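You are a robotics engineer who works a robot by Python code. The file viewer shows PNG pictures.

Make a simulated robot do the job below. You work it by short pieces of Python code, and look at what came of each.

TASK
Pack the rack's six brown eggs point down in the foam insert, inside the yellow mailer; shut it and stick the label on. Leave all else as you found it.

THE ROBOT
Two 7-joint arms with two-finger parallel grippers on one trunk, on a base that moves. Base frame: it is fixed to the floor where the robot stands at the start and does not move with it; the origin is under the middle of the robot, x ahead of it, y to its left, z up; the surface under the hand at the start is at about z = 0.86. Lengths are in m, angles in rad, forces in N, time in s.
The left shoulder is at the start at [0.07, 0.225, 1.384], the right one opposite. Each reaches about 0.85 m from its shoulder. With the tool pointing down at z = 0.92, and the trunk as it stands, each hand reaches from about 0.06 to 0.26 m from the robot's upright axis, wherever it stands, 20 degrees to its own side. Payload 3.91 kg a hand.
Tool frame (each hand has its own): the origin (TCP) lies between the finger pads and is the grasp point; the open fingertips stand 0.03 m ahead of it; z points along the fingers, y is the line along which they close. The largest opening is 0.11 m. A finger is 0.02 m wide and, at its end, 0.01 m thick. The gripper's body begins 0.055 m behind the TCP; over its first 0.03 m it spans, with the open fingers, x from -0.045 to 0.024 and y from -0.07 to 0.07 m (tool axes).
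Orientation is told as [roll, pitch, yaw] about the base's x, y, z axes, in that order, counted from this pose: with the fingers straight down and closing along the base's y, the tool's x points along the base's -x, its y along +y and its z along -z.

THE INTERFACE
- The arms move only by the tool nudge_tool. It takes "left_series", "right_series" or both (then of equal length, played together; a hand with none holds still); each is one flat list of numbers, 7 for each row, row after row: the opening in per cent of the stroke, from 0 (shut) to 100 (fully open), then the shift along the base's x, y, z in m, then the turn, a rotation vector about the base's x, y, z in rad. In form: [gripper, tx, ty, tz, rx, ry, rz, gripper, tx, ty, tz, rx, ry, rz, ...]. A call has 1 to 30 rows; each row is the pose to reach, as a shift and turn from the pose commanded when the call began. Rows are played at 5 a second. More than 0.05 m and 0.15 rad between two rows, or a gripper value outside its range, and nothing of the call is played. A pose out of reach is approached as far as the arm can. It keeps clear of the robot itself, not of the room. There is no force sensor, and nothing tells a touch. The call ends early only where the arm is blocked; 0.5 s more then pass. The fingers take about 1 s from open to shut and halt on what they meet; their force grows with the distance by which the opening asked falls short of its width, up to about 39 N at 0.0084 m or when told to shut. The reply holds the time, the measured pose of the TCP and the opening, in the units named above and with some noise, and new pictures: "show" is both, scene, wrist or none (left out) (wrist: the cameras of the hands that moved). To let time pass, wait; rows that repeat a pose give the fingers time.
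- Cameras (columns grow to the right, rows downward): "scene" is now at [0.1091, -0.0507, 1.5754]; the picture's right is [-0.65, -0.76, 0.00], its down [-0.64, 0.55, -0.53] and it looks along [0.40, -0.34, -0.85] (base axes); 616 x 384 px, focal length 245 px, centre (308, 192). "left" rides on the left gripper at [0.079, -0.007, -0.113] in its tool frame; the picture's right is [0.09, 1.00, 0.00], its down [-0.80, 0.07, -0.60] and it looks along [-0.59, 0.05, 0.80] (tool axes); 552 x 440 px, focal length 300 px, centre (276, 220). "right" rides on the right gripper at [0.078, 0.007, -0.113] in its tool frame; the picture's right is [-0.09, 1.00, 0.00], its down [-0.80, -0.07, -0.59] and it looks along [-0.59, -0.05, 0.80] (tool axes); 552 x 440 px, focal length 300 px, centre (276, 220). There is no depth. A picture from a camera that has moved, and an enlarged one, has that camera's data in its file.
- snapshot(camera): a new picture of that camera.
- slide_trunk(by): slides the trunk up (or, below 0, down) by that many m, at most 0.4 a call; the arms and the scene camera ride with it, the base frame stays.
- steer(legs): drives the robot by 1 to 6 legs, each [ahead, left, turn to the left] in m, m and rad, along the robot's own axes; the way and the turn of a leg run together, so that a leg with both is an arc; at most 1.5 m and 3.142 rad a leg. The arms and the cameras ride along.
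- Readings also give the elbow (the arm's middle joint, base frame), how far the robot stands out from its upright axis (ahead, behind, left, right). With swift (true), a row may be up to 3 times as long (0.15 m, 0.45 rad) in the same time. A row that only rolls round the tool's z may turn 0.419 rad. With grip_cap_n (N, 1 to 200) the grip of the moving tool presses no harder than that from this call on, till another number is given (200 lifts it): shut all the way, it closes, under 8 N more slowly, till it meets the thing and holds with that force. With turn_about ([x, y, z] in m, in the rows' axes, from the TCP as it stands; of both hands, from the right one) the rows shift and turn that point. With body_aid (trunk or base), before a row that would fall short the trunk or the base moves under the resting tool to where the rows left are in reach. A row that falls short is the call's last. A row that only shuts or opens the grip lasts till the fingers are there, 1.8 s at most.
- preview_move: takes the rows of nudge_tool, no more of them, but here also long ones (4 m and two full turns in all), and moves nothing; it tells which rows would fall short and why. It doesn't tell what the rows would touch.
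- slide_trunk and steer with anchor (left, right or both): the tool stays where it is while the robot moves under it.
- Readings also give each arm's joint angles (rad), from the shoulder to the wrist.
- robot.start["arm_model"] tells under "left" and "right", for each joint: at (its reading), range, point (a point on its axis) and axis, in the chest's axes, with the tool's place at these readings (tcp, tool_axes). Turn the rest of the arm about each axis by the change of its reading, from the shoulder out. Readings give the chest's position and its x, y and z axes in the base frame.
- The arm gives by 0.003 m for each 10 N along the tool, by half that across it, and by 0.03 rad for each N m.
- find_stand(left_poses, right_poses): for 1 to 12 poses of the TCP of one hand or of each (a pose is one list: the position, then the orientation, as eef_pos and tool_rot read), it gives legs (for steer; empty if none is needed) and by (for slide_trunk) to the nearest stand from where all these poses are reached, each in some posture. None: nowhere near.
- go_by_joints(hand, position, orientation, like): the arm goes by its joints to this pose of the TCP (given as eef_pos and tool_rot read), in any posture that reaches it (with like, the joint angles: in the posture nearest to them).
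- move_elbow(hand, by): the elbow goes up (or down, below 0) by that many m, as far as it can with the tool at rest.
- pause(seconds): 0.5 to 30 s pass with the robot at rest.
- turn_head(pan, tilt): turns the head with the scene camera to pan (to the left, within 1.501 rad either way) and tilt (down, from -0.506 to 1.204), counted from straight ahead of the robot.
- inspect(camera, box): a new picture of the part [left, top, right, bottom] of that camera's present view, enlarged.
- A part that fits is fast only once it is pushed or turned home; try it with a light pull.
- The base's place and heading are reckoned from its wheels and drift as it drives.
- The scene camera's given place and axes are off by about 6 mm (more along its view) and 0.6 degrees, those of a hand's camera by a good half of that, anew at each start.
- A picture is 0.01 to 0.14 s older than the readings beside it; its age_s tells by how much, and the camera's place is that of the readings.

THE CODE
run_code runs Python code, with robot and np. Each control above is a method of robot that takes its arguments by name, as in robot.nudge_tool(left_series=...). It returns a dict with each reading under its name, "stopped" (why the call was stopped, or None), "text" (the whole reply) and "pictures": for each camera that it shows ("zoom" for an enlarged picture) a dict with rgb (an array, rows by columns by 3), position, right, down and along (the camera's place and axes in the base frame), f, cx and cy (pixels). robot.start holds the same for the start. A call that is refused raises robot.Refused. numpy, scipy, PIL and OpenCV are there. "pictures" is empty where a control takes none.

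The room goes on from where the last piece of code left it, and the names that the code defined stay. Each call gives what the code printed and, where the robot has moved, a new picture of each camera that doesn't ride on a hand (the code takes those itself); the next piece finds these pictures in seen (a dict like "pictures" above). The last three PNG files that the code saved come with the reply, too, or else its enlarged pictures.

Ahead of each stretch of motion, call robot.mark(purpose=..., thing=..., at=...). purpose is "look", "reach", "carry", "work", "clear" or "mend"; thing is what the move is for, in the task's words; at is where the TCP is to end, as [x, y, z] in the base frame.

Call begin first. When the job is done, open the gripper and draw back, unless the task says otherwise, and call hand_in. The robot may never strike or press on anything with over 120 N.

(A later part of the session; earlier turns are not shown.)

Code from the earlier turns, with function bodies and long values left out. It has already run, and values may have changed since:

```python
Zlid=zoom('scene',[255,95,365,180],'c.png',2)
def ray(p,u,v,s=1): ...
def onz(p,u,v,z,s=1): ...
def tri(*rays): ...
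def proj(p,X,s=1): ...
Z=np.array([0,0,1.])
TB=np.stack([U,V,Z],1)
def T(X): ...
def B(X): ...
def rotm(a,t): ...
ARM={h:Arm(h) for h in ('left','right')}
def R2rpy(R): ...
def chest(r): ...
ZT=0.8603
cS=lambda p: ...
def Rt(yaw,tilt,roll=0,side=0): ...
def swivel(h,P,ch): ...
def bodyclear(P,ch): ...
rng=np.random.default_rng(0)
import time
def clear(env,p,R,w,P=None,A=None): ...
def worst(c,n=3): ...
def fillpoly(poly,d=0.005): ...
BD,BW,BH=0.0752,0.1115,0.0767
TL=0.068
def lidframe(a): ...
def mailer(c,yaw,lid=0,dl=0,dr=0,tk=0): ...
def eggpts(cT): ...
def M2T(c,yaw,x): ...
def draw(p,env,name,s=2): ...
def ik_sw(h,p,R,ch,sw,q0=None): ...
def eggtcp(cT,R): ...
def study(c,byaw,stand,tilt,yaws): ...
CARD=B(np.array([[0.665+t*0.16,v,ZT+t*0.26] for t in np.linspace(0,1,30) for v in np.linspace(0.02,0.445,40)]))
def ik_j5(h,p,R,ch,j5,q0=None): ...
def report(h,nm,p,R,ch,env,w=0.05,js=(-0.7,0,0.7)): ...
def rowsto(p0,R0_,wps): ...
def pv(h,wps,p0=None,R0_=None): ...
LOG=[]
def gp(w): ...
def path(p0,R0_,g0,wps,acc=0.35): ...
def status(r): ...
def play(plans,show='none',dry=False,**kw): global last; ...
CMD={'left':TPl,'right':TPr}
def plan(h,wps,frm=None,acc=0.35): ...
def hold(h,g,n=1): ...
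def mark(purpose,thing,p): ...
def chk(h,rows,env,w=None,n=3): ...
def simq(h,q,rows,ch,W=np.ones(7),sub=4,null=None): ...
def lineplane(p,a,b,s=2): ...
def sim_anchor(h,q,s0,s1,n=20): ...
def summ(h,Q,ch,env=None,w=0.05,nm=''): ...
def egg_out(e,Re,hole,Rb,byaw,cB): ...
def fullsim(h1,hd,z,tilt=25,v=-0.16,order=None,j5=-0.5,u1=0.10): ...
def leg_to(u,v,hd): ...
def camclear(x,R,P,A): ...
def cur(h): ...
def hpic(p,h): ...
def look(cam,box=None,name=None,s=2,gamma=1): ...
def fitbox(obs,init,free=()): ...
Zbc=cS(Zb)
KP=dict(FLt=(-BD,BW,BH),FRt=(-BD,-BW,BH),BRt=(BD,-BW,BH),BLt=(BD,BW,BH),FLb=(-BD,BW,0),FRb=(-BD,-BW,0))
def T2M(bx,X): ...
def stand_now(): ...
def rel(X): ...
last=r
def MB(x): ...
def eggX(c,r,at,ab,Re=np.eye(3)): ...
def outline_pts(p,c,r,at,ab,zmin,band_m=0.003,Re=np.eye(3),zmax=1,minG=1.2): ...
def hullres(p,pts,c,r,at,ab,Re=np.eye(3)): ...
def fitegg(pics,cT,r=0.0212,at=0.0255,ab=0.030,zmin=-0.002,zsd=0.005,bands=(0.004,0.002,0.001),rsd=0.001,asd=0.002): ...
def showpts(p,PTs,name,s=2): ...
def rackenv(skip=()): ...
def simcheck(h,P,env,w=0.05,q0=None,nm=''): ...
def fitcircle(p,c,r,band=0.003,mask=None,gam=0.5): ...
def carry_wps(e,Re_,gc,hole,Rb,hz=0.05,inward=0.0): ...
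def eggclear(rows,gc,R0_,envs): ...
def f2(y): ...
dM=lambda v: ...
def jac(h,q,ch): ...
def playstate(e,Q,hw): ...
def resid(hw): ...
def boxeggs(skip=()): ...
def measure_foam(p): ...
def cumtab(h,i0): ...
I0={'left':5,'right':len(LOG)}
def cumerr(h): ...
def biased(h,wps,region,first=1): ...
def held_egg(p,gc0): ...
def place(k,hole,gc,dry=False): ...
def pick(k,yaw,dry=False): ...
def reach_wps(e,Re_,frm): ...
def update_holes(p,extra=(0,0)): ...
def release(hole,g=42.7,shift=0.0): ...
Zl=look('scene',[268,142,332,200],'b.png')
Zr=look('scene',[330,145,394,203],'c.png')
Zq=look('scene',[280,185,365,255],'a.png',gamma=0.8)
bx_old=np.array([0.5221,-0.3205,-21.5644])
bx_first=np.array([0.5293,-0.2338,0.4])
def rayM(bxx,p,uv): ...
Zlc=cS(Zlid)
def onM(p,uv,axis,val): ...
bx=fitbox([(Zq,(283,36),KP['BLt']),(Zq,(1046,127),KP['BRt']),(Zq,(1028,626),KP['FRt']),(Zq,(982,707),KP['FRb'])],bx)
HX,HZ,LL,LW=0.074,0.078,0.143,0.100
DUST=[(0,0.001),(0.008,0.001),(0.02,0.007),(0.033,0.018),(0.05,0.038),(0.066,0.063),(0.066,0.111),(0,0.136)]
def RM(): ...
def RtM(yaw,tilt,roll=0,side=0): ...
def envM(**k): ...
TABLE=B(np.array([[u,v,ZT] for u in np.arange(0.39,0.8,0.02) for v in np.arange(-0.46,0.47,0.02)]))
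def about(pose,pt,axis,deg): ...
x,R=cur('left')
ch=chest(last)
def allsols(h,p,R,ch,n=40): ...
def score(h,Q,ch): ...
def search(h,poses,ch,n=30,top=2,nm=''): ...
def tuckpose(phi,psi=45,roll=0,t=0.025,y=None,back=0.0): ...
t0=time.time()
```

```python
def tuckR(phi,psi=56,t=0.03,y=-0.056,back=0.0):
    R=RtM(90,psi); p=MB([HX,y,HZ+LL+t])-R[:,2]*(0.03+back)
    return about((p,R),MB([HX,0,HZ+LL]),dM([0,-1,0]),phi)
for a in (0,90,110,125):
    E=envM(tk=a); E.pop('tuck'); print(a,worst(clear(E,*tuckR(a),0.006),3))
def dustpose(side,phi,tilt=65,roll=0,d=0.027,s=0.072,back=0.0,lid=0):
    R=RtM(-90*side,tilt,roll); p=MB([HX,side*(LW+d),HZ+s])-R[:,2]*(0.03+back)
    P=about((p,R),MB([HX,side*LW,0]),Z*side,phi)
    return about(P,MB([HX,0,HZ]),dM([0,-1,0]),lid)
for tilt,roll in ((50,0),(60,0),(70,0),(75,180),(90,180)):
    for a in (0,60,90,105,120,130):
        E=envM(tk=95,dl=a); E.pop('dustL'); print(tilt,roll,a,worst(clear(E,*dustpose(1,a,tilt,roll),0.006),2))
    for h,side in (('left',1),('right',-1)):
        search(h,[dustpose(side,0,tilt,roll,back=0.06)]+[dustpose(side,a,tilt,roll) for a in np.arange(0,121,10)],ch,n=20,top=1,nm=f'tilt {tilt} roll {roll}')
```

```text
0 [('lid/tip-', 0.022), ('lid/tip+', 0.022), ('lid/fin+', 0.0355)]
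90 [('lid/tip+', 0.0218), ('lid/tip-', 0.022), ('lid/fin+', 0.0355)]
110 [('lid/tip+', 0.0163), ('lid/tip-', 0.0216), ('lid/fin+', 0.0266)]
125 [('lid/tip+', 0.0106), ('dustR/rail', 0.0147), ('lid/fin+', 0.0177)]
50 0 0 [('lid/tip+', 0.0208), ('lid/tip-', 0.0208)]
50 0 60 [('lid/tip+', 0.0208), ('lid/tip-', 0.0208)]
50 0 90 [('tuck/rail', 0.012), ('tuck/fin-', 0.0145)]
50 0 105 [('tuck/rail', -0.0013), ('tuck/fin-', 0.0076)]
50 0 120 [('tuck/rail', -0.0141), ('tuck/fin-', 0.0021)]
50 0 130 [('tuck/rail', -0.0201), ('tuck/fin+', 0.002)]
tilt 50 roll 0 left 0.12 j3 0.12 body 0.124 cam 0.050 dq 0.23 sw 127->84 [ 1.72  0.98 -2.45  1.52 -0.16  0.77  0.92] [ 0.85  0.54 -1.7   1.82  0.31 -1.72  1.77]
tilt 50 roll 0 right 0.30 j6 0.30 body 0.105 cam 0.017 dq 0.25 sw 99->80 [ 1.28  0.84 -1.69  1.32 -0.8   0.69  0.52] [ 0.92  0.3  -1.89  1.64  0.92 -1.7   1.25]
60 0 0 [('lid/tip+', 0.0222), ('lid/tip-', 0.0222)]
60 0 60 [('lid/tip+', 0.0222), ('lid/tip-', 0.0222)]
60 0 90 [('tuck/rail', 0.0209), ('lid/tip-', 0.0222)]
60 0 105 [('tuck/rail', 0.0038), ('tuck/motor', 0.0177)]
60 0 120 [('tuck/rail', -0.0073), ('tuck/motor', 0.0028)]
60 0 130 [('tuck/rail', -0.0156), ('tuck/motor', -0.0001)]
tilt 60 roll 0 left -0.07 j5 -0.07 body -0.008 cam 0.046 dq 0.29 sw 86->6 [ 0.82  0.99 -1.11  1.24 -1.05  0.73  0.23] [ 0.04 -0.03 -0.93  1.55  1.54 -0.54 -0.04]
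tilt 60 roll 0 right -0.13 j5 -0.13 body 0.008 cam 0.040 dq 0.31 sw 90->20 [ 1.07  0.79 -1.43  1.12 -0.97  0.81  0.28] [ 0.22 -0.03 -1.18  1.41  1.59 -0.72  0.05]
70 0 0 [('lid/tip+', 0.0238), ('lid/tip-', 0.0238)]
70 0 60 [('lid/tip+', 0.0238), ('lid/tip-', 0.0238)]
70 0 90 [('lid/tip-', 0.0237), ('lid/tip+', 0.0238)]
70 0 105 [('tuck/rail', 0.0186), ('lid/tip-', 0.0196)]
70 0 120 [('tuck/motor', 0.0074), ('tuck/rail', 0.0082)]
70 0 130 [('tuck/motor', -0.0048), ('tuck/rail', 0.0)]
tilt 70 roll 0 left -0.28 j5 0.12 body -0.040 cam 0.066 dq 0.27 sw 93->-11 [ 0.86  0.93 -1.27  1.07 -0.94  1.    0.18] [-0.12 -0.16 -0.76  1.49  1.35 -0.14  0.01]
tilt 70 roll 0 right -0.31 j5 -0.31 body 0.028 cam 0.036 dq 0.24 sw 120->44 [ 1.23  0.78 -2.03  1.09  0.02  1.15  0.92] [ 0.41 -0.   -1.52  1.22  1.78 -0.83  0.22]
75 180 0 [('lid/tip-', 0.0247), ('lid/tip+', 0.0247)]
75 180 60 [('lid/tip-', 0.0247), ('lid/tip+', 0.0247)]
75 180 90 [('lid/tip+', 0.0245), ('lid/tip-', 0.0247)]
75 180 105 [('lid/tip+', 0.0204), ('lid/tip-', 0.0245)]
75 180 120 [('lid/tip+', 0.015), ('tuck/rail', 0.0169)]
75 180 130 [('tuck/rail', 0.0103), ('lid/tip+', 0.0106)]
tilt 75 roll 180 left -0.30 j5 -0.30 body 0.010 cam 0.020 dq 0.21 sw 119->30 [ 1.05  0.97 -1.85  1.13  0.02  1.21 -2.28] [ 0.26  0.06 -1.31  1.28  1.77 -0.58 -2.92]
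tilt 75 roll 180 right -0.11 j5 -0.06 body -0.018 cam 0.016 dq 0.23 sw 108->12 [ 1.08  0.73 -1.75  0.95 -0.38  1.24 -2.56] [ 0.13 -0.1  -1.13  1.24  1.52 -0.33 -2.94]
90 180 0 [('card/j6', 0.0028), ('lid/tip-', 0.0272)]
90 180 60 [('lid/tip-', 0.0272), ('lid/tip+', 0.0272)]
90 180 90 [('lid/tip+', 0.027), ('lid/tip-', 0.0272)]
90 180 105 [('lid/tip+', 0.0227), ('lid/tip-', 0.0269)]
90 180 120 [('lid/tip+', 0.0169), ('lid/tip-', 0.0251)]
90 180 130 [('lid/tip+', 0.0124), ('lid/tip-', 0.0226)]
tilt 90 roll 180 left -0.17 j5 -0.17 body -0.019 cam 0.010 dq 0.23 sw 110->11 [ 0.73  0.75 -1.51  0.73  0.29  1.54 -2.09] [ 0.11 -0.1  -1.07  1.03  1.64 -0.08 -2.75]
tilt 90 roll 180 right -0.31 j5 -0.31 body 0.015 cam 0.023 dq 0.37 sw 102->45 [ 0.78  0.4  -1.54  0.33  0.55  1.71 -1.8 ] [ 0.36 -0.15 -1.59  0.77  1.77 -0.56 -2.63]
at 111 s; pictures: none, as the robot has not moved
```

```python
def dustrow(side,phi,tilt=55,follow=62,d=0.027,s=0.072,back=0.0,gap=0.007,gmax=0.04):
    """fork up to 'follow' deg, then the outer fingertip pushes on while the fork opens"""
    if phi<=follow: return (gp(gap),*dustpose(side,phi,tilt,0,d,s,back))
    k=(phi-follow)/(130-follow); yawrot=follow+8*k; w=gap+(gmax-gap)*min(1,k*1.1)
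    R=rotm(Z*side,np.radians(yawrot))@RtM(-90*side,tilt)
    dd=d+(0.047-d)*min(1,k*1.5); a=np.radians(phi)
    fdir=np.array([-np.sin(a),side*np.cos(a),0]); nout=np.array([np.cos(a),side*np.sin(a),0])
    tip=MB(np.array([HX,side*LW,HZ+s])+fdir*dd+nout*(gap/2))
    tipoff=np.array([0,side*w/2,0.03]); return (gp(w),tip-R@tipoff,R)
def dustenv(side,phi,tk=95,other=0):
    E=envM(tk=tk,dl=phi if side>0 else other,dr=phi if side<0 else other); return E
for tilt in (45,55,65):
    for a in (0,60,75,90,105,120,130):
        E=dustenv(1,a); fl={'f':E.pop('dustL')}; g,p,R=dustrow(1,a,tilt); c=clear(fl,p,R,g*.0011); print(tilt,a,worst(clear(E,p,R,g*.0011),2),{k[1]:round(float(v),4) for k,v in c.items() if k[1] in('tip+','tip-','fin-','rail')})
    for h,side in (('left',1),('right',-1)):
        search(h,[dustrow(side,0,tilt,back=0.06)[1:]]+[dustrow(side,a,tilt)[1:] for a in np.arange(0,131,10)],ch,n=25,top=2,nm=f'tilt {tilt}')
```

```text
45 0 [('lid/tip+', 0.0203), ('lid/tip-', 0.0203)] {'tip+': 0.0035, 'tip-': 0.0035, 'fin-': 0.0035, 'rail': 0.0298}
45 60 [('lid/tip+', 0.0203), ('lid/tip-', 0.0203)] {'tip+': 0.0035, 'tip-': 0.0035, 'fin-': 0.0035, 'rail': 0.0298}
45 75 [('tuck/fin-', 0.0242), ('lid/tip+', 0.0257)] {'tip+': 0.0029, 'tip-': 0.0055, 'fin-': 0.0039, 'rail': 0.0349}
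45 90 [('tuck/fin-', 0.0258), ('lid/tip+', 0.0303)] {'tip+': 0.0014, 'tip-': 0.0076, 'fin-': 0.0076, 'rail': 0.0413}
45 105 [('tuck/fin-', 0.0258), ('tuck/fin+', 0.0279)] {'tip+': 0.0012, 'tip-': 0.0149, 'fin-': 0.0149, 'rail': 0.0478}
45 120 [('tuck/fin+', 0.0212), ('tuck/rail', 0.025)] {'tip+': 0.0006, 'tip-': 0.021, 'fin-': 0.0211, 'rail': 0.0509}
45 130 [('tuck/fin+', 0.0163), ('tuck/rail', 0.0194)] {'tip+': 0.0, 'tip-': 0.0218, 'fin-': 0.0223, 'rail': 0.0528}
tilt 45 left 0.40 j4 0.40 body 0.133 cam 0.066 dq 0.21 sw 113->98 [ 1.58  1.05 -2.11  1.55 -0.54  0.65  0.75] [ 1.09  0.88 -1.92  2.08 -0.01 -0.96  1.6 ]
tilt 45 left 0.40 j4 0.40 body 0.133 cam 0.059 dq 0.21 sw 106->91 [ 1.41  1.07 -1.86  1.53 -0.7   0.61  0.65] [ 0.92  0.91 -1.74  2.08  0.01 -0.96  1.46]
tilt 45 right 0.49 j4 0.49 body 0.142 cam 0.059 dq 0.21 sw 102->82 [ 1.39  0.83 -1.8   1.39 -0.77  0.63  0.61] [ 0.87  0.75 -1.64  1.99 -0.11 -0.93  1.43]
tilt 45 right 0.49 j4 0.49 body 0.142 cam 0.064 dq 0.21 sw 109->87 [ 1.48  0.82 -1.96  1.41 -0.64  0.67  0.7 ] [ 0.98  0.74 -1.75  1.99 -0.12 -0.93  1.53]
55 0 [('lid/tip+', 0.0216), ('lid/tip-', 0.0216)] {'tip+': 0.0035, 'tip-': 0.0035, 'fin-': 0.0035, 'rail': 0.0307}
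55 60 [('lid/tip+', 0.0216), ('lid/tip-', 0.0216)] {'tip+': 0.0035, 'tip-': 0.0035, 'fin-': 0.0035, 'rail': 0.0307}
55 75 [('lid/tip+', 0.027), ('lid/tip-', 0.0319)] {'tip+': 0.0029, 'tip-': 0.0051, 'fin-': 0.0039, 'rail': 0.0365}
55 90 [('lid/tip+', 0.0316), ('tuck/fin-', 0.0348)] {'tip+': 0.0014, 'tip-': 0.0076, 'fin-': 0.0076, 'rail': 0.044}
55 105 [('tuck/fin-', 0.0348), ('lid/tip+', 0.0362)] {'tip+': 0.0014, 'tip-': 0.0149, 'fin-': 0.0149, 'rail': 0.0515}
55 120 [('tuck/fin+', 0.0312), ('lid/tip+', 0.0336)] {'tip+': 0.0006, 'tip-': 0.021, 'fin-': 0.0218, 'rail': 0.0552}
55 130 [('tuck/fin+', 0.0271), ('tuck/rail', 0.0282)] {'tip+': 0.0, 'tip-': 0.0218, 'fin-': 0.0234, 'rail': 0.0575}
tilt 55 left 0.44 j4 0.44 body 0.102 cam 0.044 dq 0.22 sw 113->93 [ 1.4   1.07 -1.99  1.44 -0.44  0.82  0.69] [ 0.8   0.88 -1.86  2.04  0.63 -0.86  1.01]
tilt 55 left 0.39 j5 0.39 body 0.076 cam 0.043 dq 0.20 sw 84->51 [ 0.82  1.   -1.06  1.31 -1.08  0.61  0.27] [ 0.01  0.74 -0.97  2.05  0.45 -0.72  0.53]
tilt 55 right 0.51 j4 0.51 body 0.091 cam 0.043 dq 0.21 sw 99->70 [ 1.22  0.83 -1.66  1.25 -0.78  0.78  0.48] [ 0.52  0.75 -1.48  1.96  0.42 -0.79  0.83]
tilt 55 right 0.50 j4 0.50 body 0.085 cam 0.043 dq 0.21 sw 91->60 [ 1.11  0.81 -1.46  1.21 -0.95  0.71  0.35] [ 0.35  0.72 -1.29  1.97  0.39 -0.76  0.71]
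65 0 [('lid/tip+', 0.0231), ('lid/tip-', 0.0231)] {'tip+': 0.0035, 'tip-': 0.0035, 'fin-': 0.0035, 'rail': 0.0332}
65 60 [('lid/tip+', 0.0231), ('lid/tip-', 0.0231)] {'tip+': 0.0035, 'tip-': 0.0035, 'fin-': 0.0035, 'rail': 0.0332}
65 75 [('lid/tip+', 0.0286), ('lid/tip-', 0.0333)] {'tip+': 0.0029, 'tip-': 0.0051, 'fin-': 0.0039, 'rail': 0.0396}
65 90 [('lid/tip+', 0.0332), ('tuck/fin-', 0.0425)] {'tip+': 0.0018, 'tip-': 0.0076, 'fin-': 0.0076, 'rail': 0.0479}
65 105 [('lid/tip+', 0.0376), ('tuck/fin-', 0.0425)] {'tip+': 0.0022, 'tip-': 0.0149, 'fin-': 0.0158, 'rail': 0.0564}
65 120 [('lid/tip+', 0.035), ('tuck/fin+', 0.0399)] {'tip+': 0.0006, 'tip-': 0.021, 'fin-': 0.0231, 'rail': 0.0607}
65 130 [('lid/tip+', 0.031), ('tuck/fin+', 0.0368)] {'tip+': 0.0, 'tip-': 0.0218, 'fin-': 0.0251, 'rail': 0.0632}
tilt 65 left 0.52 j4 0.52 body 0.069 cam 0.051 dq 0.21 sw 114->80 [ 1.2   1.04 -1.87  1.3  -0.31  1.01  0.68] [ 0.49  0.84 -1.67  1.95  0.89 -0.61  0.71]
tilt 65 left 0.51 j4 0.51 body 0.061 cam 0.055 dq 0.20 sw 103->63 [ 1.02  1.03 -1.55  1.25 -0.64  0.96  0.45] [ 0.19  0.81 -1.3   1.97  0.75 -0.53  0.57]
tilt 65 right 0.50 j4 0.57 body 0.058 cam 0.055 dq 0.21 sw 101->56 [ 1.13  0.79 -1.65  1.1  -0.7   1.    0.42] [ 0.25  0.69 -1.3   1.9   0.61 -0.52  0.55]
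tilt 65 right 0.46 j5 0.52 body 0.052 cam 0.058 dq 0.24 sw 92->42 [ 1.05  0.75 -1.46  1.03 -0.94  0.94  0.24] [ 0.04  0.61 -1.06  1.91  0.5  -0.46  0.42]
at 111 s; pictures: none, as the robot has not moved
```

```python
I0['right']=len(LOG)
pa,Ra=tuckR(0,back=0.075); pg,Rg=tuckR(0)
PR=plan('right',[(22,pa+dM([-0.004,-0.03,0.02]),Ra,.2),(20,pa,Ra,.15)])
QR=simcheck('right',PR,envM(),0.024,nm='R appr')
Q2=simq('right',QR[-1],[(0,pa,Ra),(0,pg,Rg)]+[(0,*tuckR(a)) for a in np.arange(0,126,6.25)],ch); print(score('right',Q2,ch),Q2[-1])
x,R=cur('left'); gL,pL,RL=dustrow(1,0,55,back=0.085)
print(T2M(bx,pL))
for via in [(-0.03,0.10,0.17,-10,45,0),(-0.03,0.10,0.17,-30,70,0),(-0.03,0.12,0.17,10,70,0),(-0.03,0.12,0.17,-40,50,-25),(-0.03,0.12,0.17,-40,50,25),(-0.03,0.12,0.17,-20,85,0)]:
    wps=[(42,x+[0,0,0.03]+dM([0,0.001,0]),R,.1),(36,MB([-0.036,0.02,0.135]),RtM(0,30),.2),(26,MB(via[:3]),RtM(via[3],via[4],via[5]),.2),(20,pL,RL,.2)]
    P=plan('left',wps); Q=np.vstack([last['left_joint angles'],simq('left',last['left_joint angles'],[(0,*P[:2])]+P[2],ch,sub=2)]); print(via,score('left',Q,ch),np.round(Q[-1],2),len(P[2]))
```

```text
R appr   j1 -0.03 j2min 2.15 body 0.198 dq 0.14 sw 134 q [-1.18  2.44  0.56  1.61  0.18  0.79  1.34][('tuck/tip-', 0.0309), ('tuck/tip+', 0.0328)]
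   cam self 0.08 rows 17
(np.float64(-1.0864982979741882), 'j1 -1.09 body 0.155 cam 0.084 dq 0.17 sw 134->144') [-2.2384  2.7741  0.6895  0.9226  1.5715  0.2529 -0.4509]
[0.074  0.2212 0.216 ]
(-0.03, 0.1, 0.17, -10, 45, 0) (np.float64(0.29175611018576086), 'j4 0.29 body 0.082 cam 0.029 dq 0.41 sw 41->111') [ 1.39  1.13 -1.93  1.44 -0.55  0.86  0.62] 18
(-0.03, 0.1, 0.17, -30, 70, 0) (np.float64(-1.151055279321202), 'j3 -1.15 body 0.062 cam 0.029 dq 0.49 sw 41->-145') [ 1.63  0.26 -3.72  1.14  1.61  0.19  1.95] 20
(-0.03, 0.12, 0.17, 10, 70, 0) (np.float64(-2.5493423918309497), 'j3 -2.55 body -0.003 cam 0.029 dq 0.48 sw 41->-57') [ 0.72 -0.37 -5.11  1.47 -0.12 -2.22  4.19] 24
(-0.03, 0.12, 0.17, -40, 50, -25) (np.float64(0.32475811255633724), 'j4 0.32 body 0.082 cam 0.029 dq 0.25 sw 41->87') [ 0.88  1.07 -1.12  1.33 -1.08  0.68  0.27] 18
(-0.03, 0.12, 0.17, -40, 50, 25) (np.float64(0.11769656052467381), 'j3 0.12 body 0.082 cam 0.029 dq 0.27 sw 41->125') [ 1.67  1.06 -2.38  1.47 -0.17  0.9   0.86] 19
(-0.03, 0.12, 0.17, -20, 85, 0) (np.float64(-2.670954385620767), 'j3 -2.67 body 0.001 cam 0.029 dq 0.54 sw 41->-52') [ 0.65 -0.34 -5.24  1.47  0.07 -2.22  4.07] 23
at 111 s; pictures: none, as the robot has not moved
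```

```python
res=search('right',[tuckR(0,back=0.075)]+[tuckR(a) for a in np.arange(0,126,12.5)],ch,n=50,top=6)
q0=np.array(last['right_joint angles'])
for s,t,Q in res[:4]:
    print(np.round(Q[0],2),[np.round(T(ARM['right'].fk(q0+(Q[0]-q0)*k,ch)[0]),2) for k in (0.2,0.4,0.6,0.8)],'elbow',np.round(T(ARM['right'].fk(q0+(Q[0]-q0)*.5,ch)[2][3]),2))
Zk=look('scene',[450,150,616,310],'a.png'); Rk=look('right',name='b.png')
```

```text
right 0.59 j5 0.59 body 0.183 cam 0.094 dq 0.23 sw 88->97 [ 1.3   0.89 -1.47  1.51 -0.88  0.66  0.7 ] [ 0.55  0.6  -1.57  1.19  0.88  0.85 -0.9 ]
 right 0.46 j5 0.46 body 0.183 cam 0.094 dq 0.23 sw 82->90 [ 1.19  0.86 -1.3   1.49 -1.01  0.6   0.62] [ 0.48  0.62 -1.43  1.23  0.71  0.9  -1.02]
 right 0.24 j5 0.24 body 0.179 cam 0.091 dq 0.24 sw 69->77 [ 1.01  0.79 -0.98  1.43 -1.23  0.47  0.5 ] [ 0.36  0.62 -1.17  1.28  0.37  0.95 -1.26]
 right 0.12 j5 0.12 body 0.174 cam 0.086 dq 0.24 sw 61->69 [ 0.92  0.73 -0.82  1.4  -1.35  0.38  0.44] [ 0.29  0.6  -1.02  1.3   0.16  0.97 -1.41]
 right -0.03 j5 -0.03 body 0.169 cam 0.088 dq 0.31 sw 125->137 [ 1.87  0.78 -2.41  1.6  -0.03  0.81  1.21] [ 0.85  0.41 -2.3   0.93  1.5   0.38 -0.47]
[ 1.3   0.89 -1.47  1.51 -0.88  0.66  0.7 ] [array([ 0.33, -0.75,  1.14]), array([ 0.31, -0.76,  1.12]), array([ 0.37, -0.69,  1.1 ]), array([ 0.47, -0.59,  1.12])] elbow [-0.04 -0.67  1.44]
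[ 1.19  0.86 -1.3   1.49 -1.01  0.6   0.62] [array([ 0.33, -0.75,  1.14]), array([ 0.31, -0.76,  1.13]), array([ 0.36, -0.7 ,  1.1 ]), array([ 0.46, -0.6 ,  1.12])] elbow [-0.04 -0.67  1.44]
[ 1.01  0.79 -0.98  1.43 -1.23  0.47  0.5 ] [array([ 0.33, -0.75,  1.14]), array([ 0.31, -0.77,  1.13]), array([ 0.36, -0.71,  1.1 ]), array([ 0.45, -0.61,  1.11])] elbow [-0.04 -0.67  1.43]
[ 0.92  0.73 -0.82  1.4  -1.35  0.38  0.44] [array([ 0.34, -0.76,  1.14]), array([ 0.31, -0.78,  1.13]), array([ 0.35, -0.72,  1.1 ]), array([ 0.45, -0.62,  1.11])] elbow [-0.04 -0.67  1.42]
at 111 s; pictures: a.png, b.png
```

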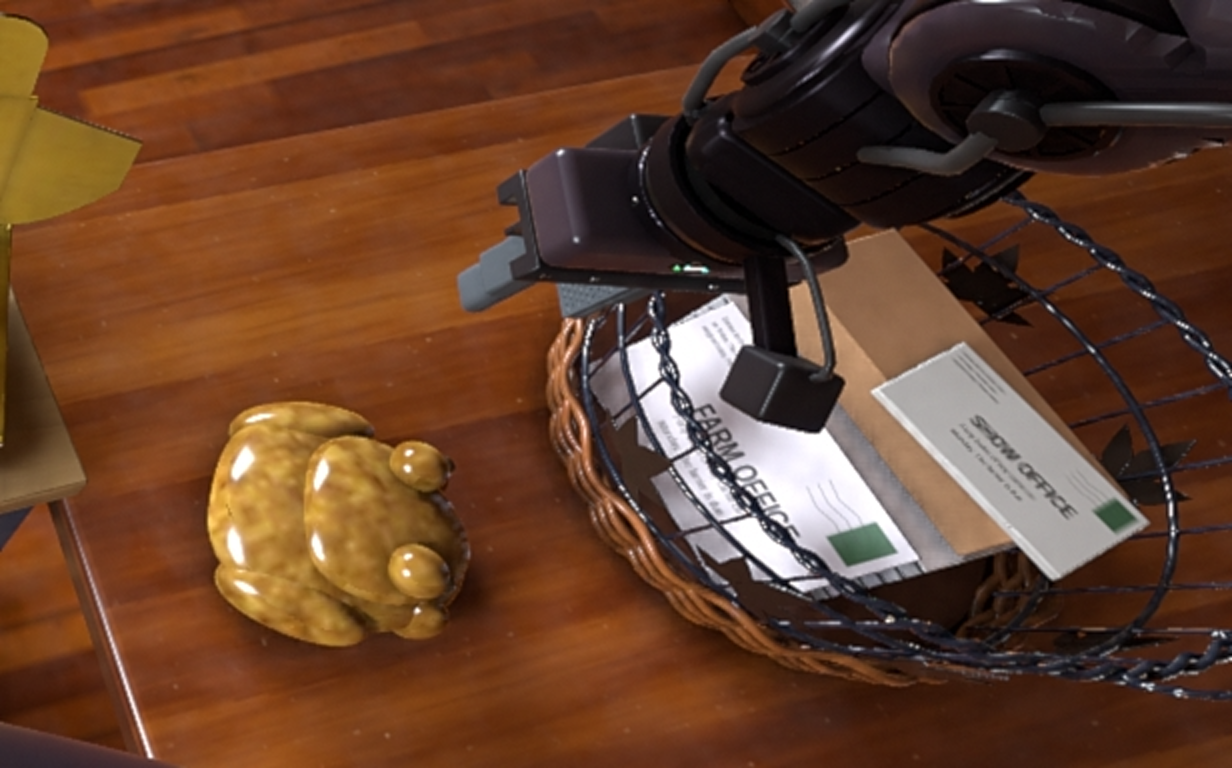

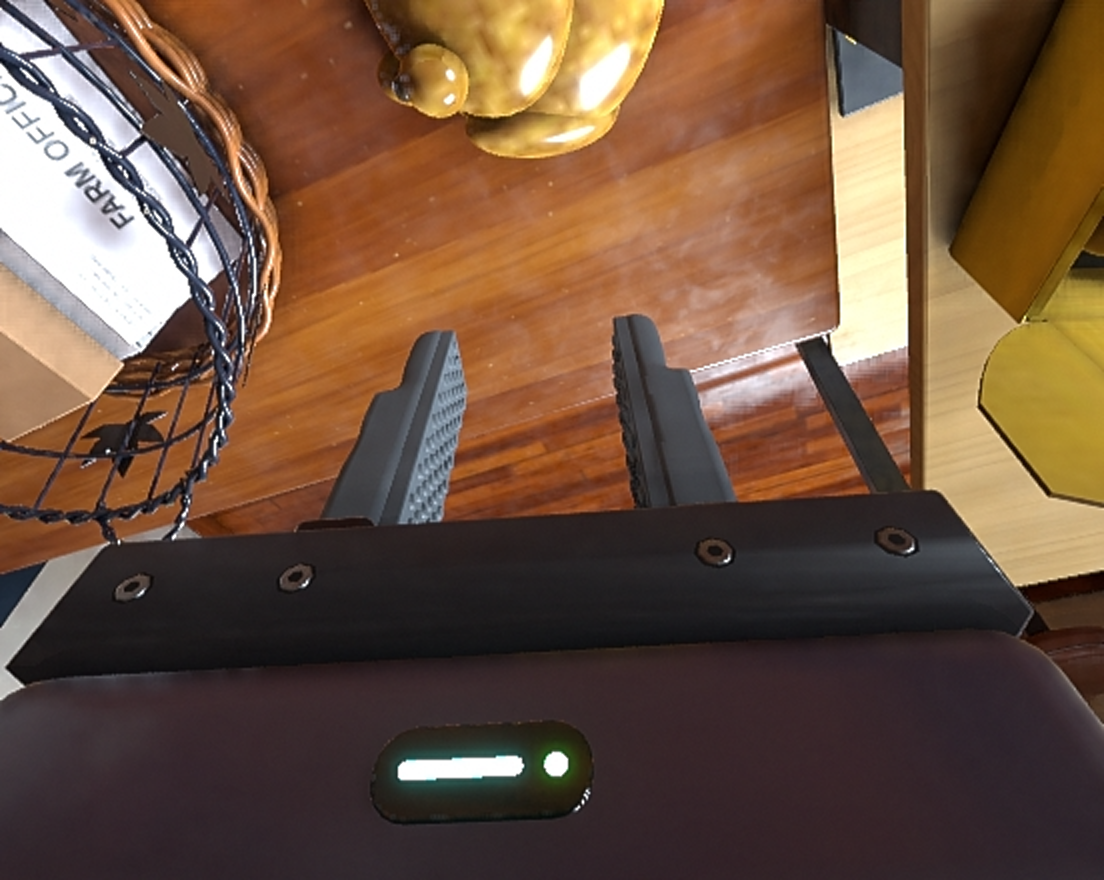

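```python
rim=np.array([(0,50),(70,115),(140,195),(190,270),(222,350),(220,430),(195,480),(130,510),(0,510)],float)
rimd=np.vstack([np.linspace(a,b,30) for a,b in zip(rim[:-1],rim[1:])])
for uv in [(655,310),(672,385),(705,445),(760,515)]:
    zs=np.arange(0.78,1.15,0.005); d=[np.linalg.norm(rimd-proj(Rk,onz(Zk,*uv,z,2),2),axis=1).min() for z in zs]; z=zs[np.argmin(d)]; print(uv,round(min(d),1),T(onz(Zk,*uv,z,2)))
print('frog eye',T(tri(ray(Zk,418,465,2),ray(Rk,435,80,2))[0]))
for z in (0.95,1.0,1.05): print(z,T(onz(Zk,1130,680,z,2)),T(onz(Zk,1220,640,z,2)),T(onz(Zk,900,615,z,2)))
```

```text
(655, 310) 0.9 [ 0.4005 -0.861   0.9   ]
(672, 385) 0.3 [ 0.3556 -0.8616  0.875 ]
(705, 445) 0.8 [ 0.3124 -0.8438  0.89  ]
(760, 515) 0.6 [ 0.2646 -0.8398  0.9   ]
frog eye [ 0.3537 -0.695   0.8342]
0.95 [ 0.1392 -0.9281  0.95  ] [ 0.1445 -0.991   0.95  ] [ 0.1963 -0.8337  0.95  ]
1.0 [ 0.1454 -0.8738  1.    ] [ 0.1504 -0.932   1.    ] [ 0.1983 -0.7865  1.    ]
1.05 [ 0.1517 -0.8196  1.05  ] [ 0.1562 -0.8731  1.05  ] [ 0.2003 -0.7393  1.05  ]
at 111 s; pictures: none, as the robot has not moved
```

```python
x,R=cur('left'); gL,pL,RL=dustrow(1,0,55,back=0.08)
wps=[(42,x+[0,0,0.03]+dM([0,0.001,0]),R,.1),(36,MB([-0.036,0.02,0.135]),RtM(0,30),.2),(26,MB([-0.025,0.14,0.175]),RtM(-42,50,-12),.2),(22,MB([0.035,0.212,0.21]),RtM(-76,54,-3),.2),(20,pL,RL,.15)]
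P=plan('left',wps); E=envM(); E.pop('seated'); Q=simcheck('left',P,E,0.03)
if play({'left':P},dry=True):
    mark('reach','left side flap of the mailer',pL)
    r=play({'left':P})
    L26=look('left',name='a.png'); Zq=look('scene',[280,185,365,255],'b.png',gamma=0.7)
```

```text
j4 0.31 j2min 0.45 body 0.082 dq 0.22 sw 92 q [ 0.96  1.09 -1.28  1.36 -0.97  0.72  0.34][('dustL/tip+', 0.0297), ('dustL/tip-', 0.0343)]
   cam self 0.029 rows 18
18 rows: every row is in reach
left T [ 0.6695 -0.1452  1.0752] w 0.0213 q [0.939, 1.08, -1.236, 1.347, -1.007, 0.703, 0.326]
right T [ 0.3812 -0.646   1.0947] w 0.0398 q [-0.826, 2.388, 0.241, 1.967, -0.607, 0.119, 2.41]
t 115.1 stopped None chest [0.0564, -0.1894, 1.4287] [0.0499, -0.1857, -0.752]
at 115 s; pictures: scene, a.png, b.png
```

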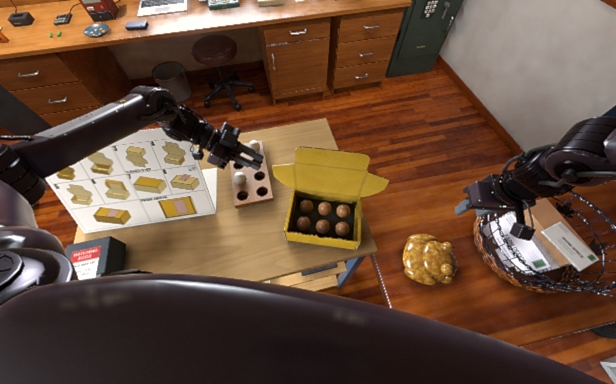

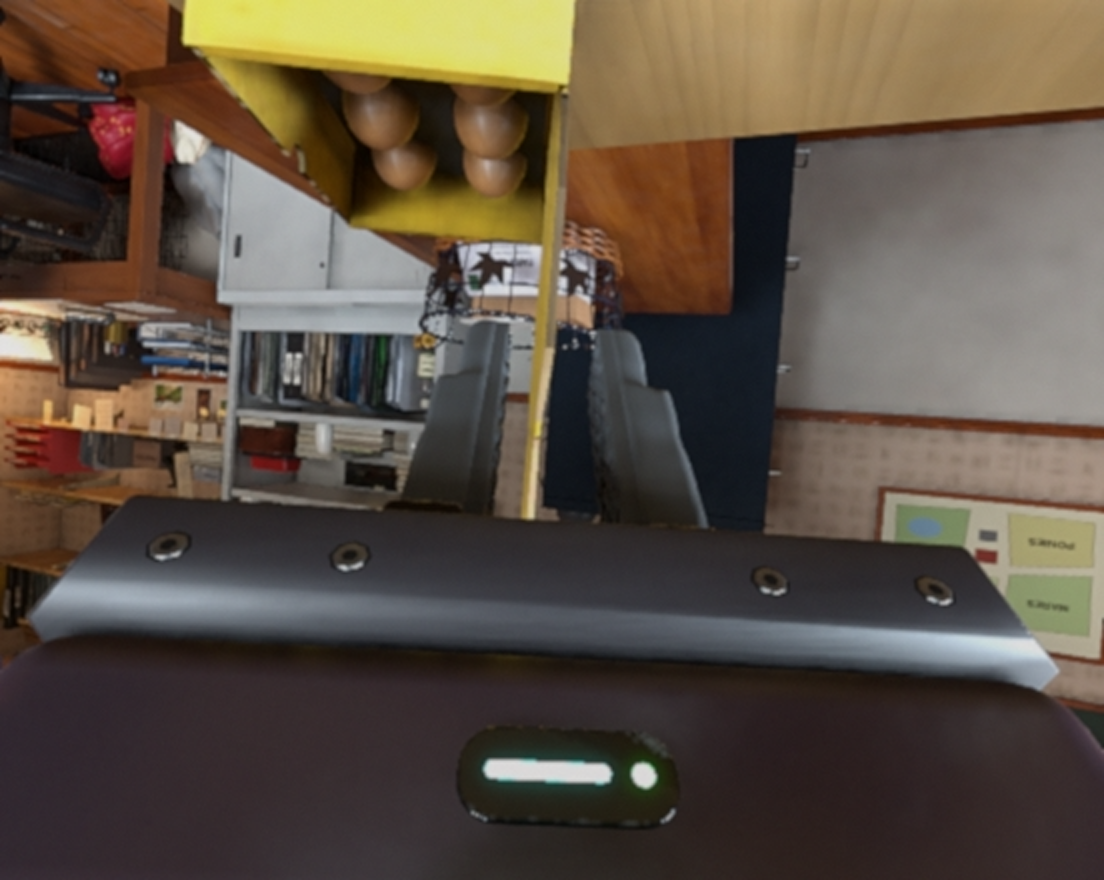

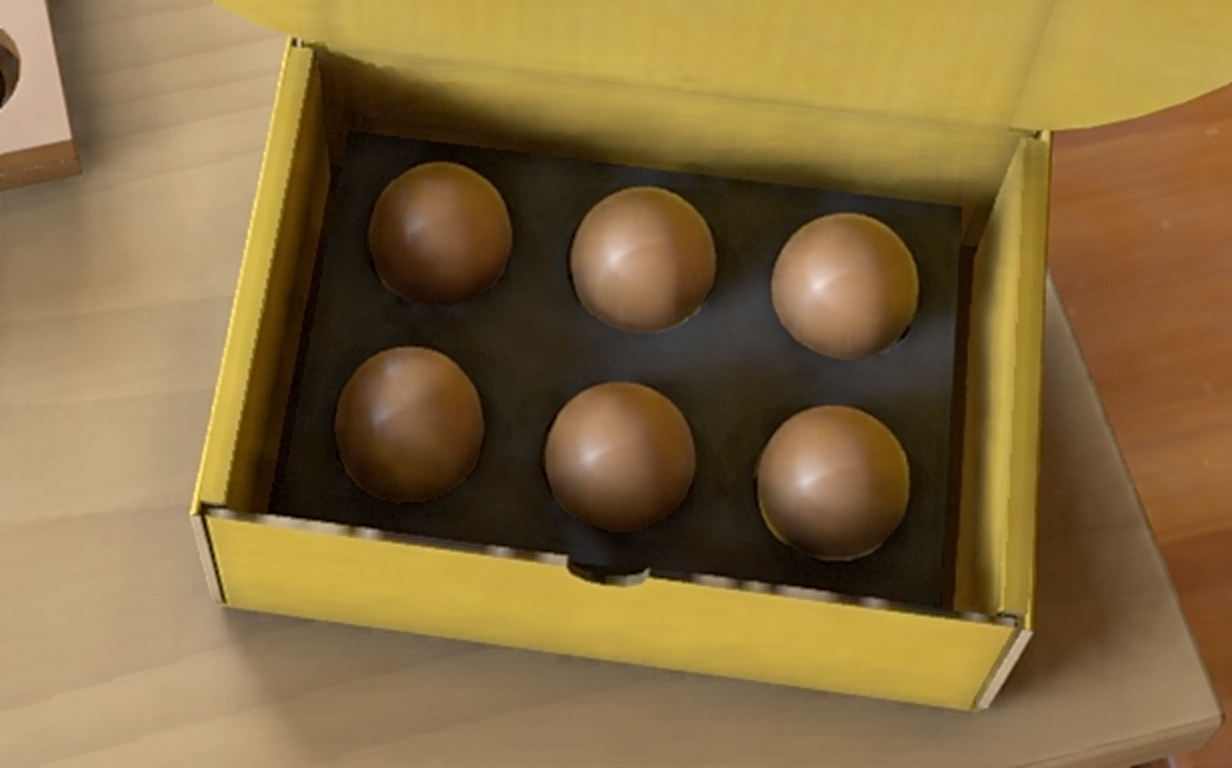

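```python
pa,Ra=tuckR(0,back=0.085)
qt,e=ARM['right'].ik(pa,Ra,chest(last),[1.33,0.89,-1.53,1.51,-0.82,0.68,0.73]); print(qt,e)
q0=np.array(last['right_joint angles']); Ql=np.array([q0+(qt-q0)*k for k in np.linspace(0,1,30)])
summ('right',Ql,chest(last),envM(),0.04)
Q2=simq('right',qt,[(0,pa,Ra),(0,*tuckR(0))]+[(0,*tuckR(a)) for a in np.arange(0,126,6.25)],chest(last)); print(score('right',Q2,chest(last)))
mark('reach','tuck flap of the mailer',tuckR(0)[0])
r=robot.go_by_joints(hand='right',position=[float(v) for v in pa],orientation=[float(v) for v in R2rpy(Ra)],like=[float(v) for v in qt]); last=r; status(r)
CMD['right']=(pa,Ra); I0['right']=len(LOG); print(T(cur('right')[0]-pa))
R5=look('right',name='a.png')
```

```text
[ 1.3539  0.912  -1.5354  1.5235 -0.847   0.6951  0.7132] 1.876316680260951e-06
         j2 0.18 j2min 0.91 body 0.197 dq 0.08 sw 91 q [ 1.35  0.91 -1.54  1.52 -0.85  0.7   0.71][('tuck/tip+', 0.0457), ('tuck/tip-', 0.0457)]
(np.float64(0.5356487140326269), 'j5 0.54 body 0.174 cam 0.093 dq 0.12 sw 90->97')
left T [ 0.6701 -0.1454  1.0749] w 0.0213 q [0.939, 1.082, -1.234, 1.351, -1.005, 0.702, 0.328]
right T [ 0.5338 -0.4896  1.175 ] w 0.0398 q [1.314, 0.918, -1.473, 1.541, -0.881, 0.67, 0.705]
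t 120.3 stopped None chest [0.0575, -0.1901, 1.4294] [0.0499, -0.1857, -0.752]
[ 0.0008 -0.0004 -0.0006]
at 120 s; pictures: scene, a.png
```

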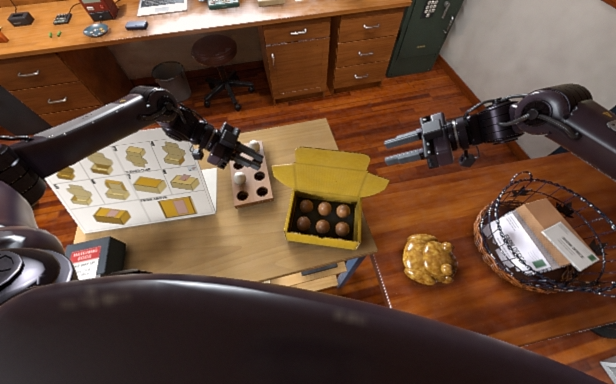

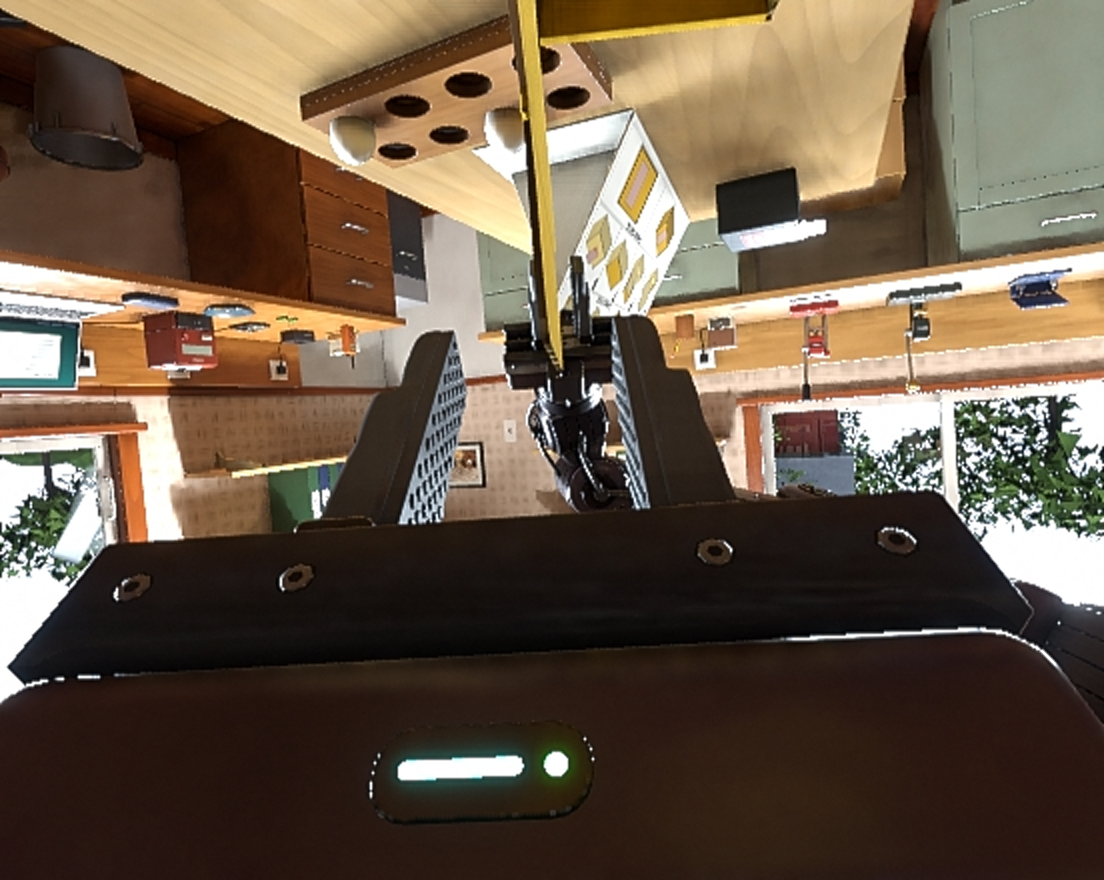

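```python
Rz=look('right',[200,0,400,200],'a.png'); Lz=look('left',[180,20,420,260],'b.png')
```

```text
at 120 s; pictures: a.png, b.png
```

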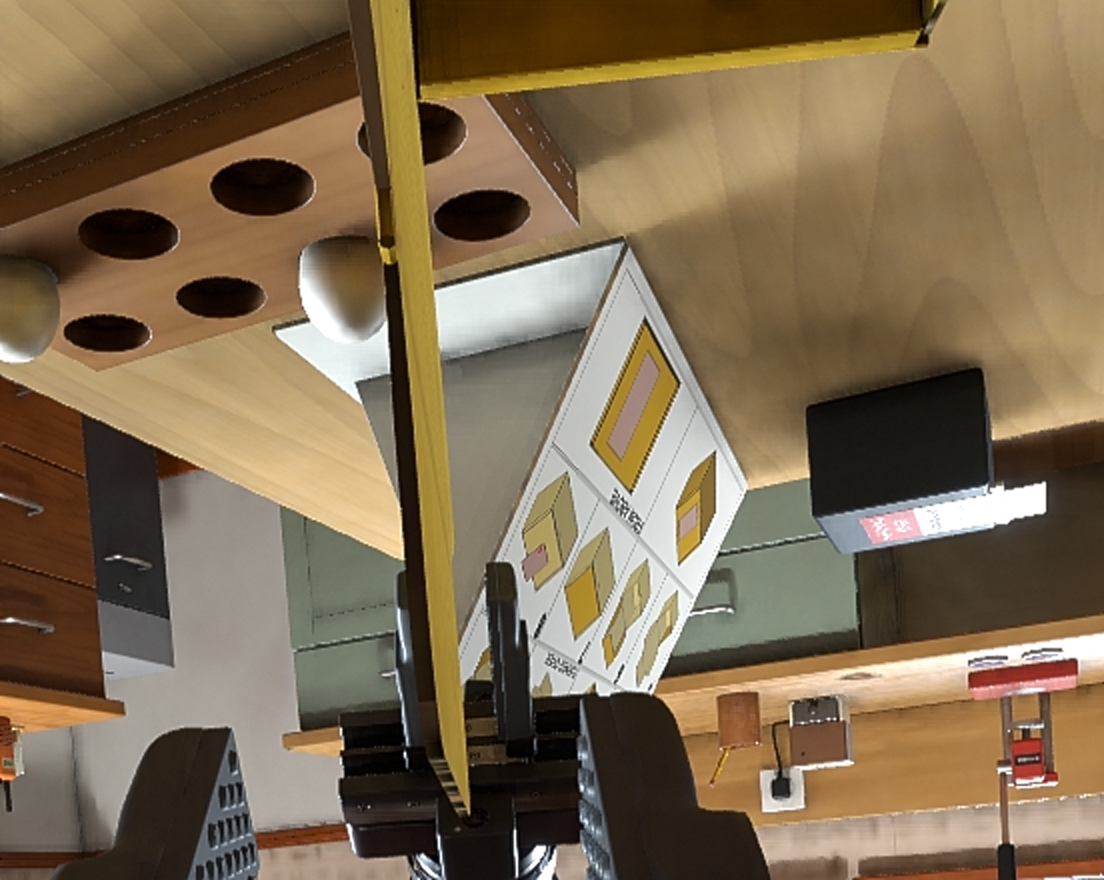

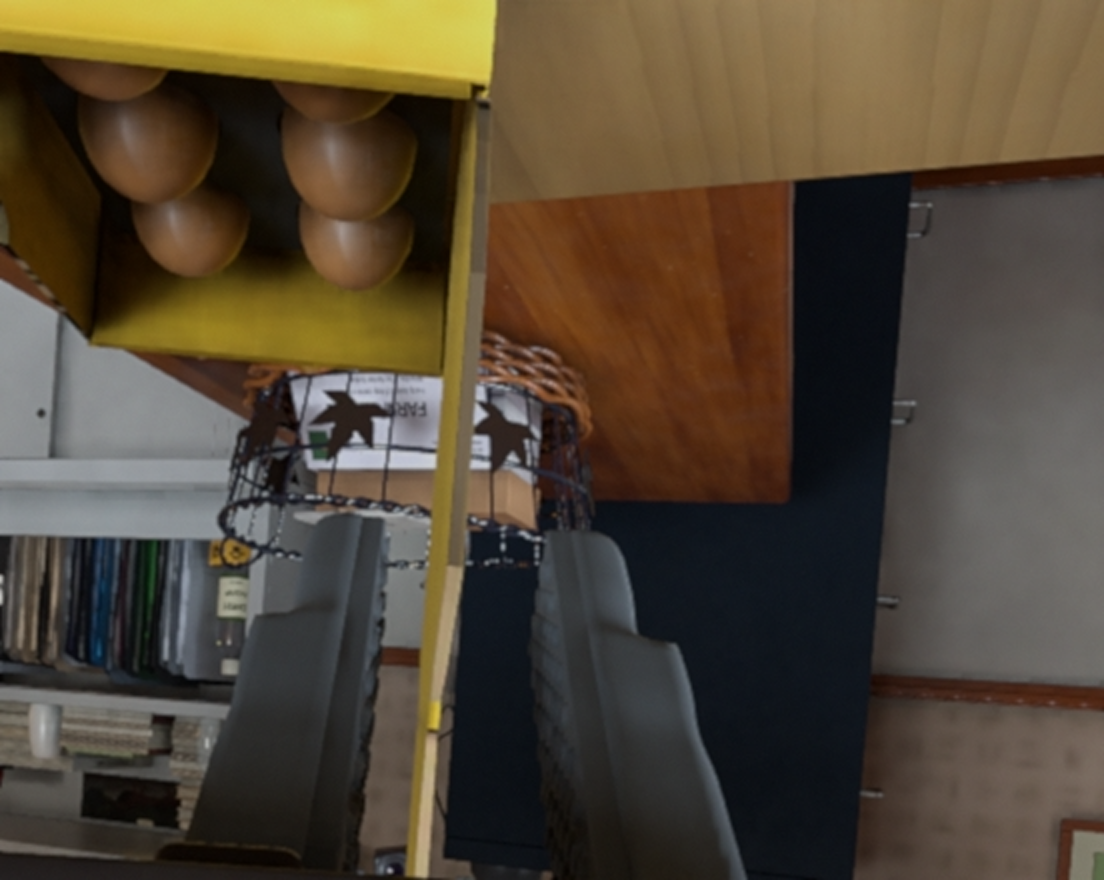

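```python
print('R: tuck edge',[onM(Rz,uv,1,-0.0955) for uv in [(385,264),(397,263),(405,560),(420,560)]])
print('R: lid corner',[onM(Rz,uv,1,-0.100) for uv in [(380,243),(394,243),(376,186),(389,186)]])
print('R: left wall top',[onM(Rz,uv,2,BH) for uv in [(420,98),(928,42),(420,85)]])
print('L: tuck edge',[onM(Lz,uv,1,0.0955) for uv in [(427,730),(438,730),(415,872),(428,872)]])
print('L: dust tip',[onM(Lz,uv,1,0.166) for uv in [(448,565),(463,566),(472,272),(487,273)]])
print('L: wall corner',[onM(Lz,uv,2,BH) for uv in [(491,88),(473,90),(443,368),(92,343)]], [onM(Lz,uv,1,BW) for uv in [(491,88),(0,33)]])
Lw=look('scene',[60,225,150,285],'a.png')
```

```text
R: tuck edge [array([ 0.0753, -0.0955,  0.2212]), array([ 0.0736, -0.0955,  0.2212]), array([ 0.0758, -0.0955,  0.2629]), array([ 0.0736, -0.0955,  0.2631])]
R: lid corner [array([ 0.0755, -0.1   ,  0.2204]), array([ 0.0736, -0.1   ,  0.2207]), array([ 0.0755, -0.1   ,  0.2127]), array([ 0.0737, -0.1   ,  0.2129])]
R: left wall top [array([0.074 , 0.11  , 0.0767]), array([-0.0725,  0.1106,  0.0767]), array([0.0735, 0.1039, 0.0767])]
L: tuck edge [array([0.0732, 0.0955, 0.2214]), array([0.0758, 0.0955, 0.2213]), array([0.0729, 0.0955, 0.2552]), array([0.0759, 0.0955, 0.255 ])]
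L: dust tip [array([0.0737, 0.166 , 0.1912]), array([0.0763, 0.166 , 0.1912]), array([0.074 , 0.166 , 0.1413]), array([0.0766, 0.166 , 0.1413])]
L: wall corner [array([0.0767, 0.1054, 0.0767]), array([0.0727, 0.1038, 0.0767]), array([ 0.0716, -0.1031,  0.0767]), array([-0.0742, -0.1121,  0.0767])] [array([0.0765, 0.1115, 0.0801]), array([-0.0291,  0.1115,  0.0791])]
at 120 s; pictures: a.png
```

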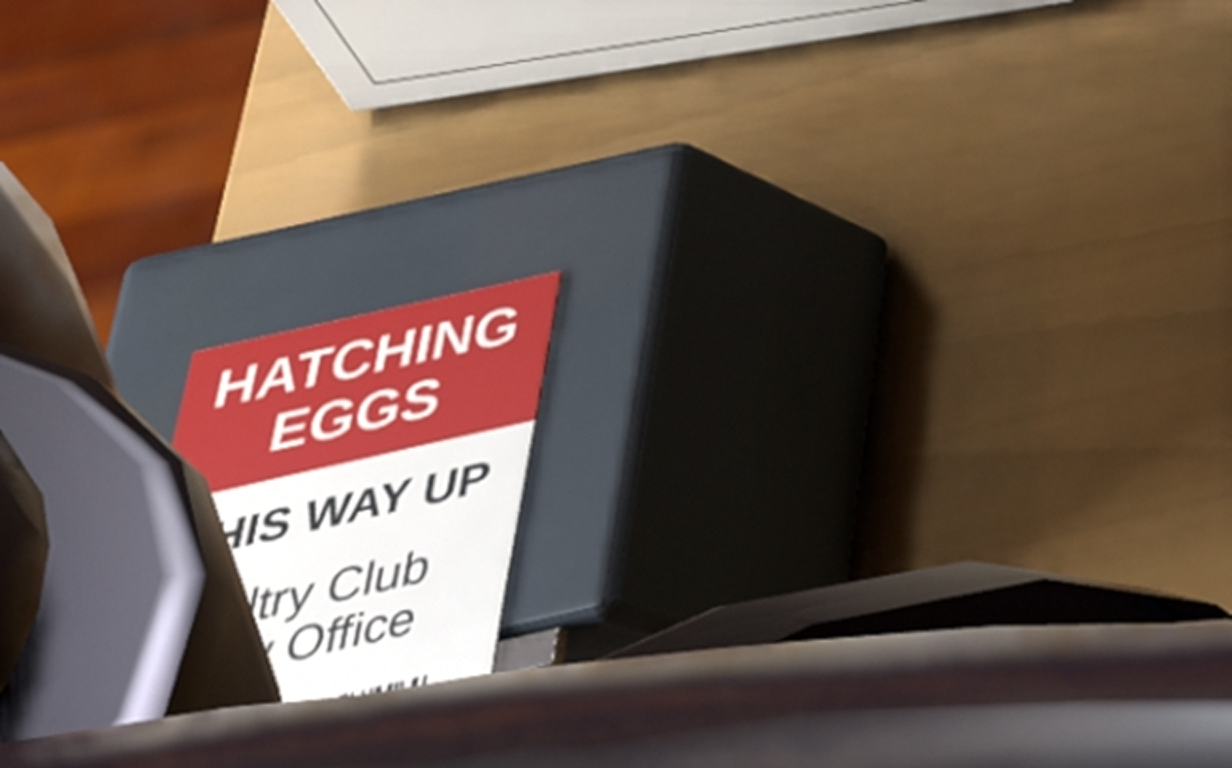

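```python
HX=0.0746; LL=0.1433
p0,R0_=cur('right'); pg,Rg=tuckR(0); pm,_=tuckR(0,back=0.055)
rows=path(p0,R0_,36,[(17,pm,Rg,.12),(9,pg,Rg,.08)])
angs=[0,3,8]+list(np.arange(15,114,7))+[118,121,122]
fold=[(5.5,*tuckR(a)) for a in angs]
if play({'right':(p0,R0_,rows+fold)},dry=True):
    r=play({'right':(p0,R0_,rows)},grip_cap_n=200)
    mark('work','tuck flap of the mailer',fold[-1][1])
    r=play({'right':(pg,Rg,fold)})
    Zm=look('scene',[255,130,415,265],'a.png'); Lz=look('left',[60,0,420,270],'b.png'); R6=look('right',name='c.png')
```

```text
27 rows: every row is in reach
left T [ 0.6711 -0.1447  1.074 ] w 0.0213 q [0.939, 1.082, -1.234, 1.351, -1.005, 0.702, 0.328]
right T [ 0.5563 -0.4223  1.1286] w 0.0105 q [1.211, 0.768, -1.473, 1.525, -0.784, 0.52, 0.744]
t 122.6 stopped None chest [0.0578, -0.1899, 1.4294] [0.0499, -0.1857, -0.752]
left T [ 0.6709 -0.1444  1.0741] w 0.0213 q [0.941, 1.079, -1.236, 1.344, -1.007, 0.703, 0.326]
right T [ 0.522  -0.4084  1.0575] w 0.0056 q [0.576, 0.642, -1.614, 1.267, 0.867, 0.778, -0.899]
t 128.1 stopped None chest [0.0565, -0.1885, 1.4287] [0.0499, -0.1857, -0.752]
at 128 s; pictures: scene, a.png, b.png, c.png
```

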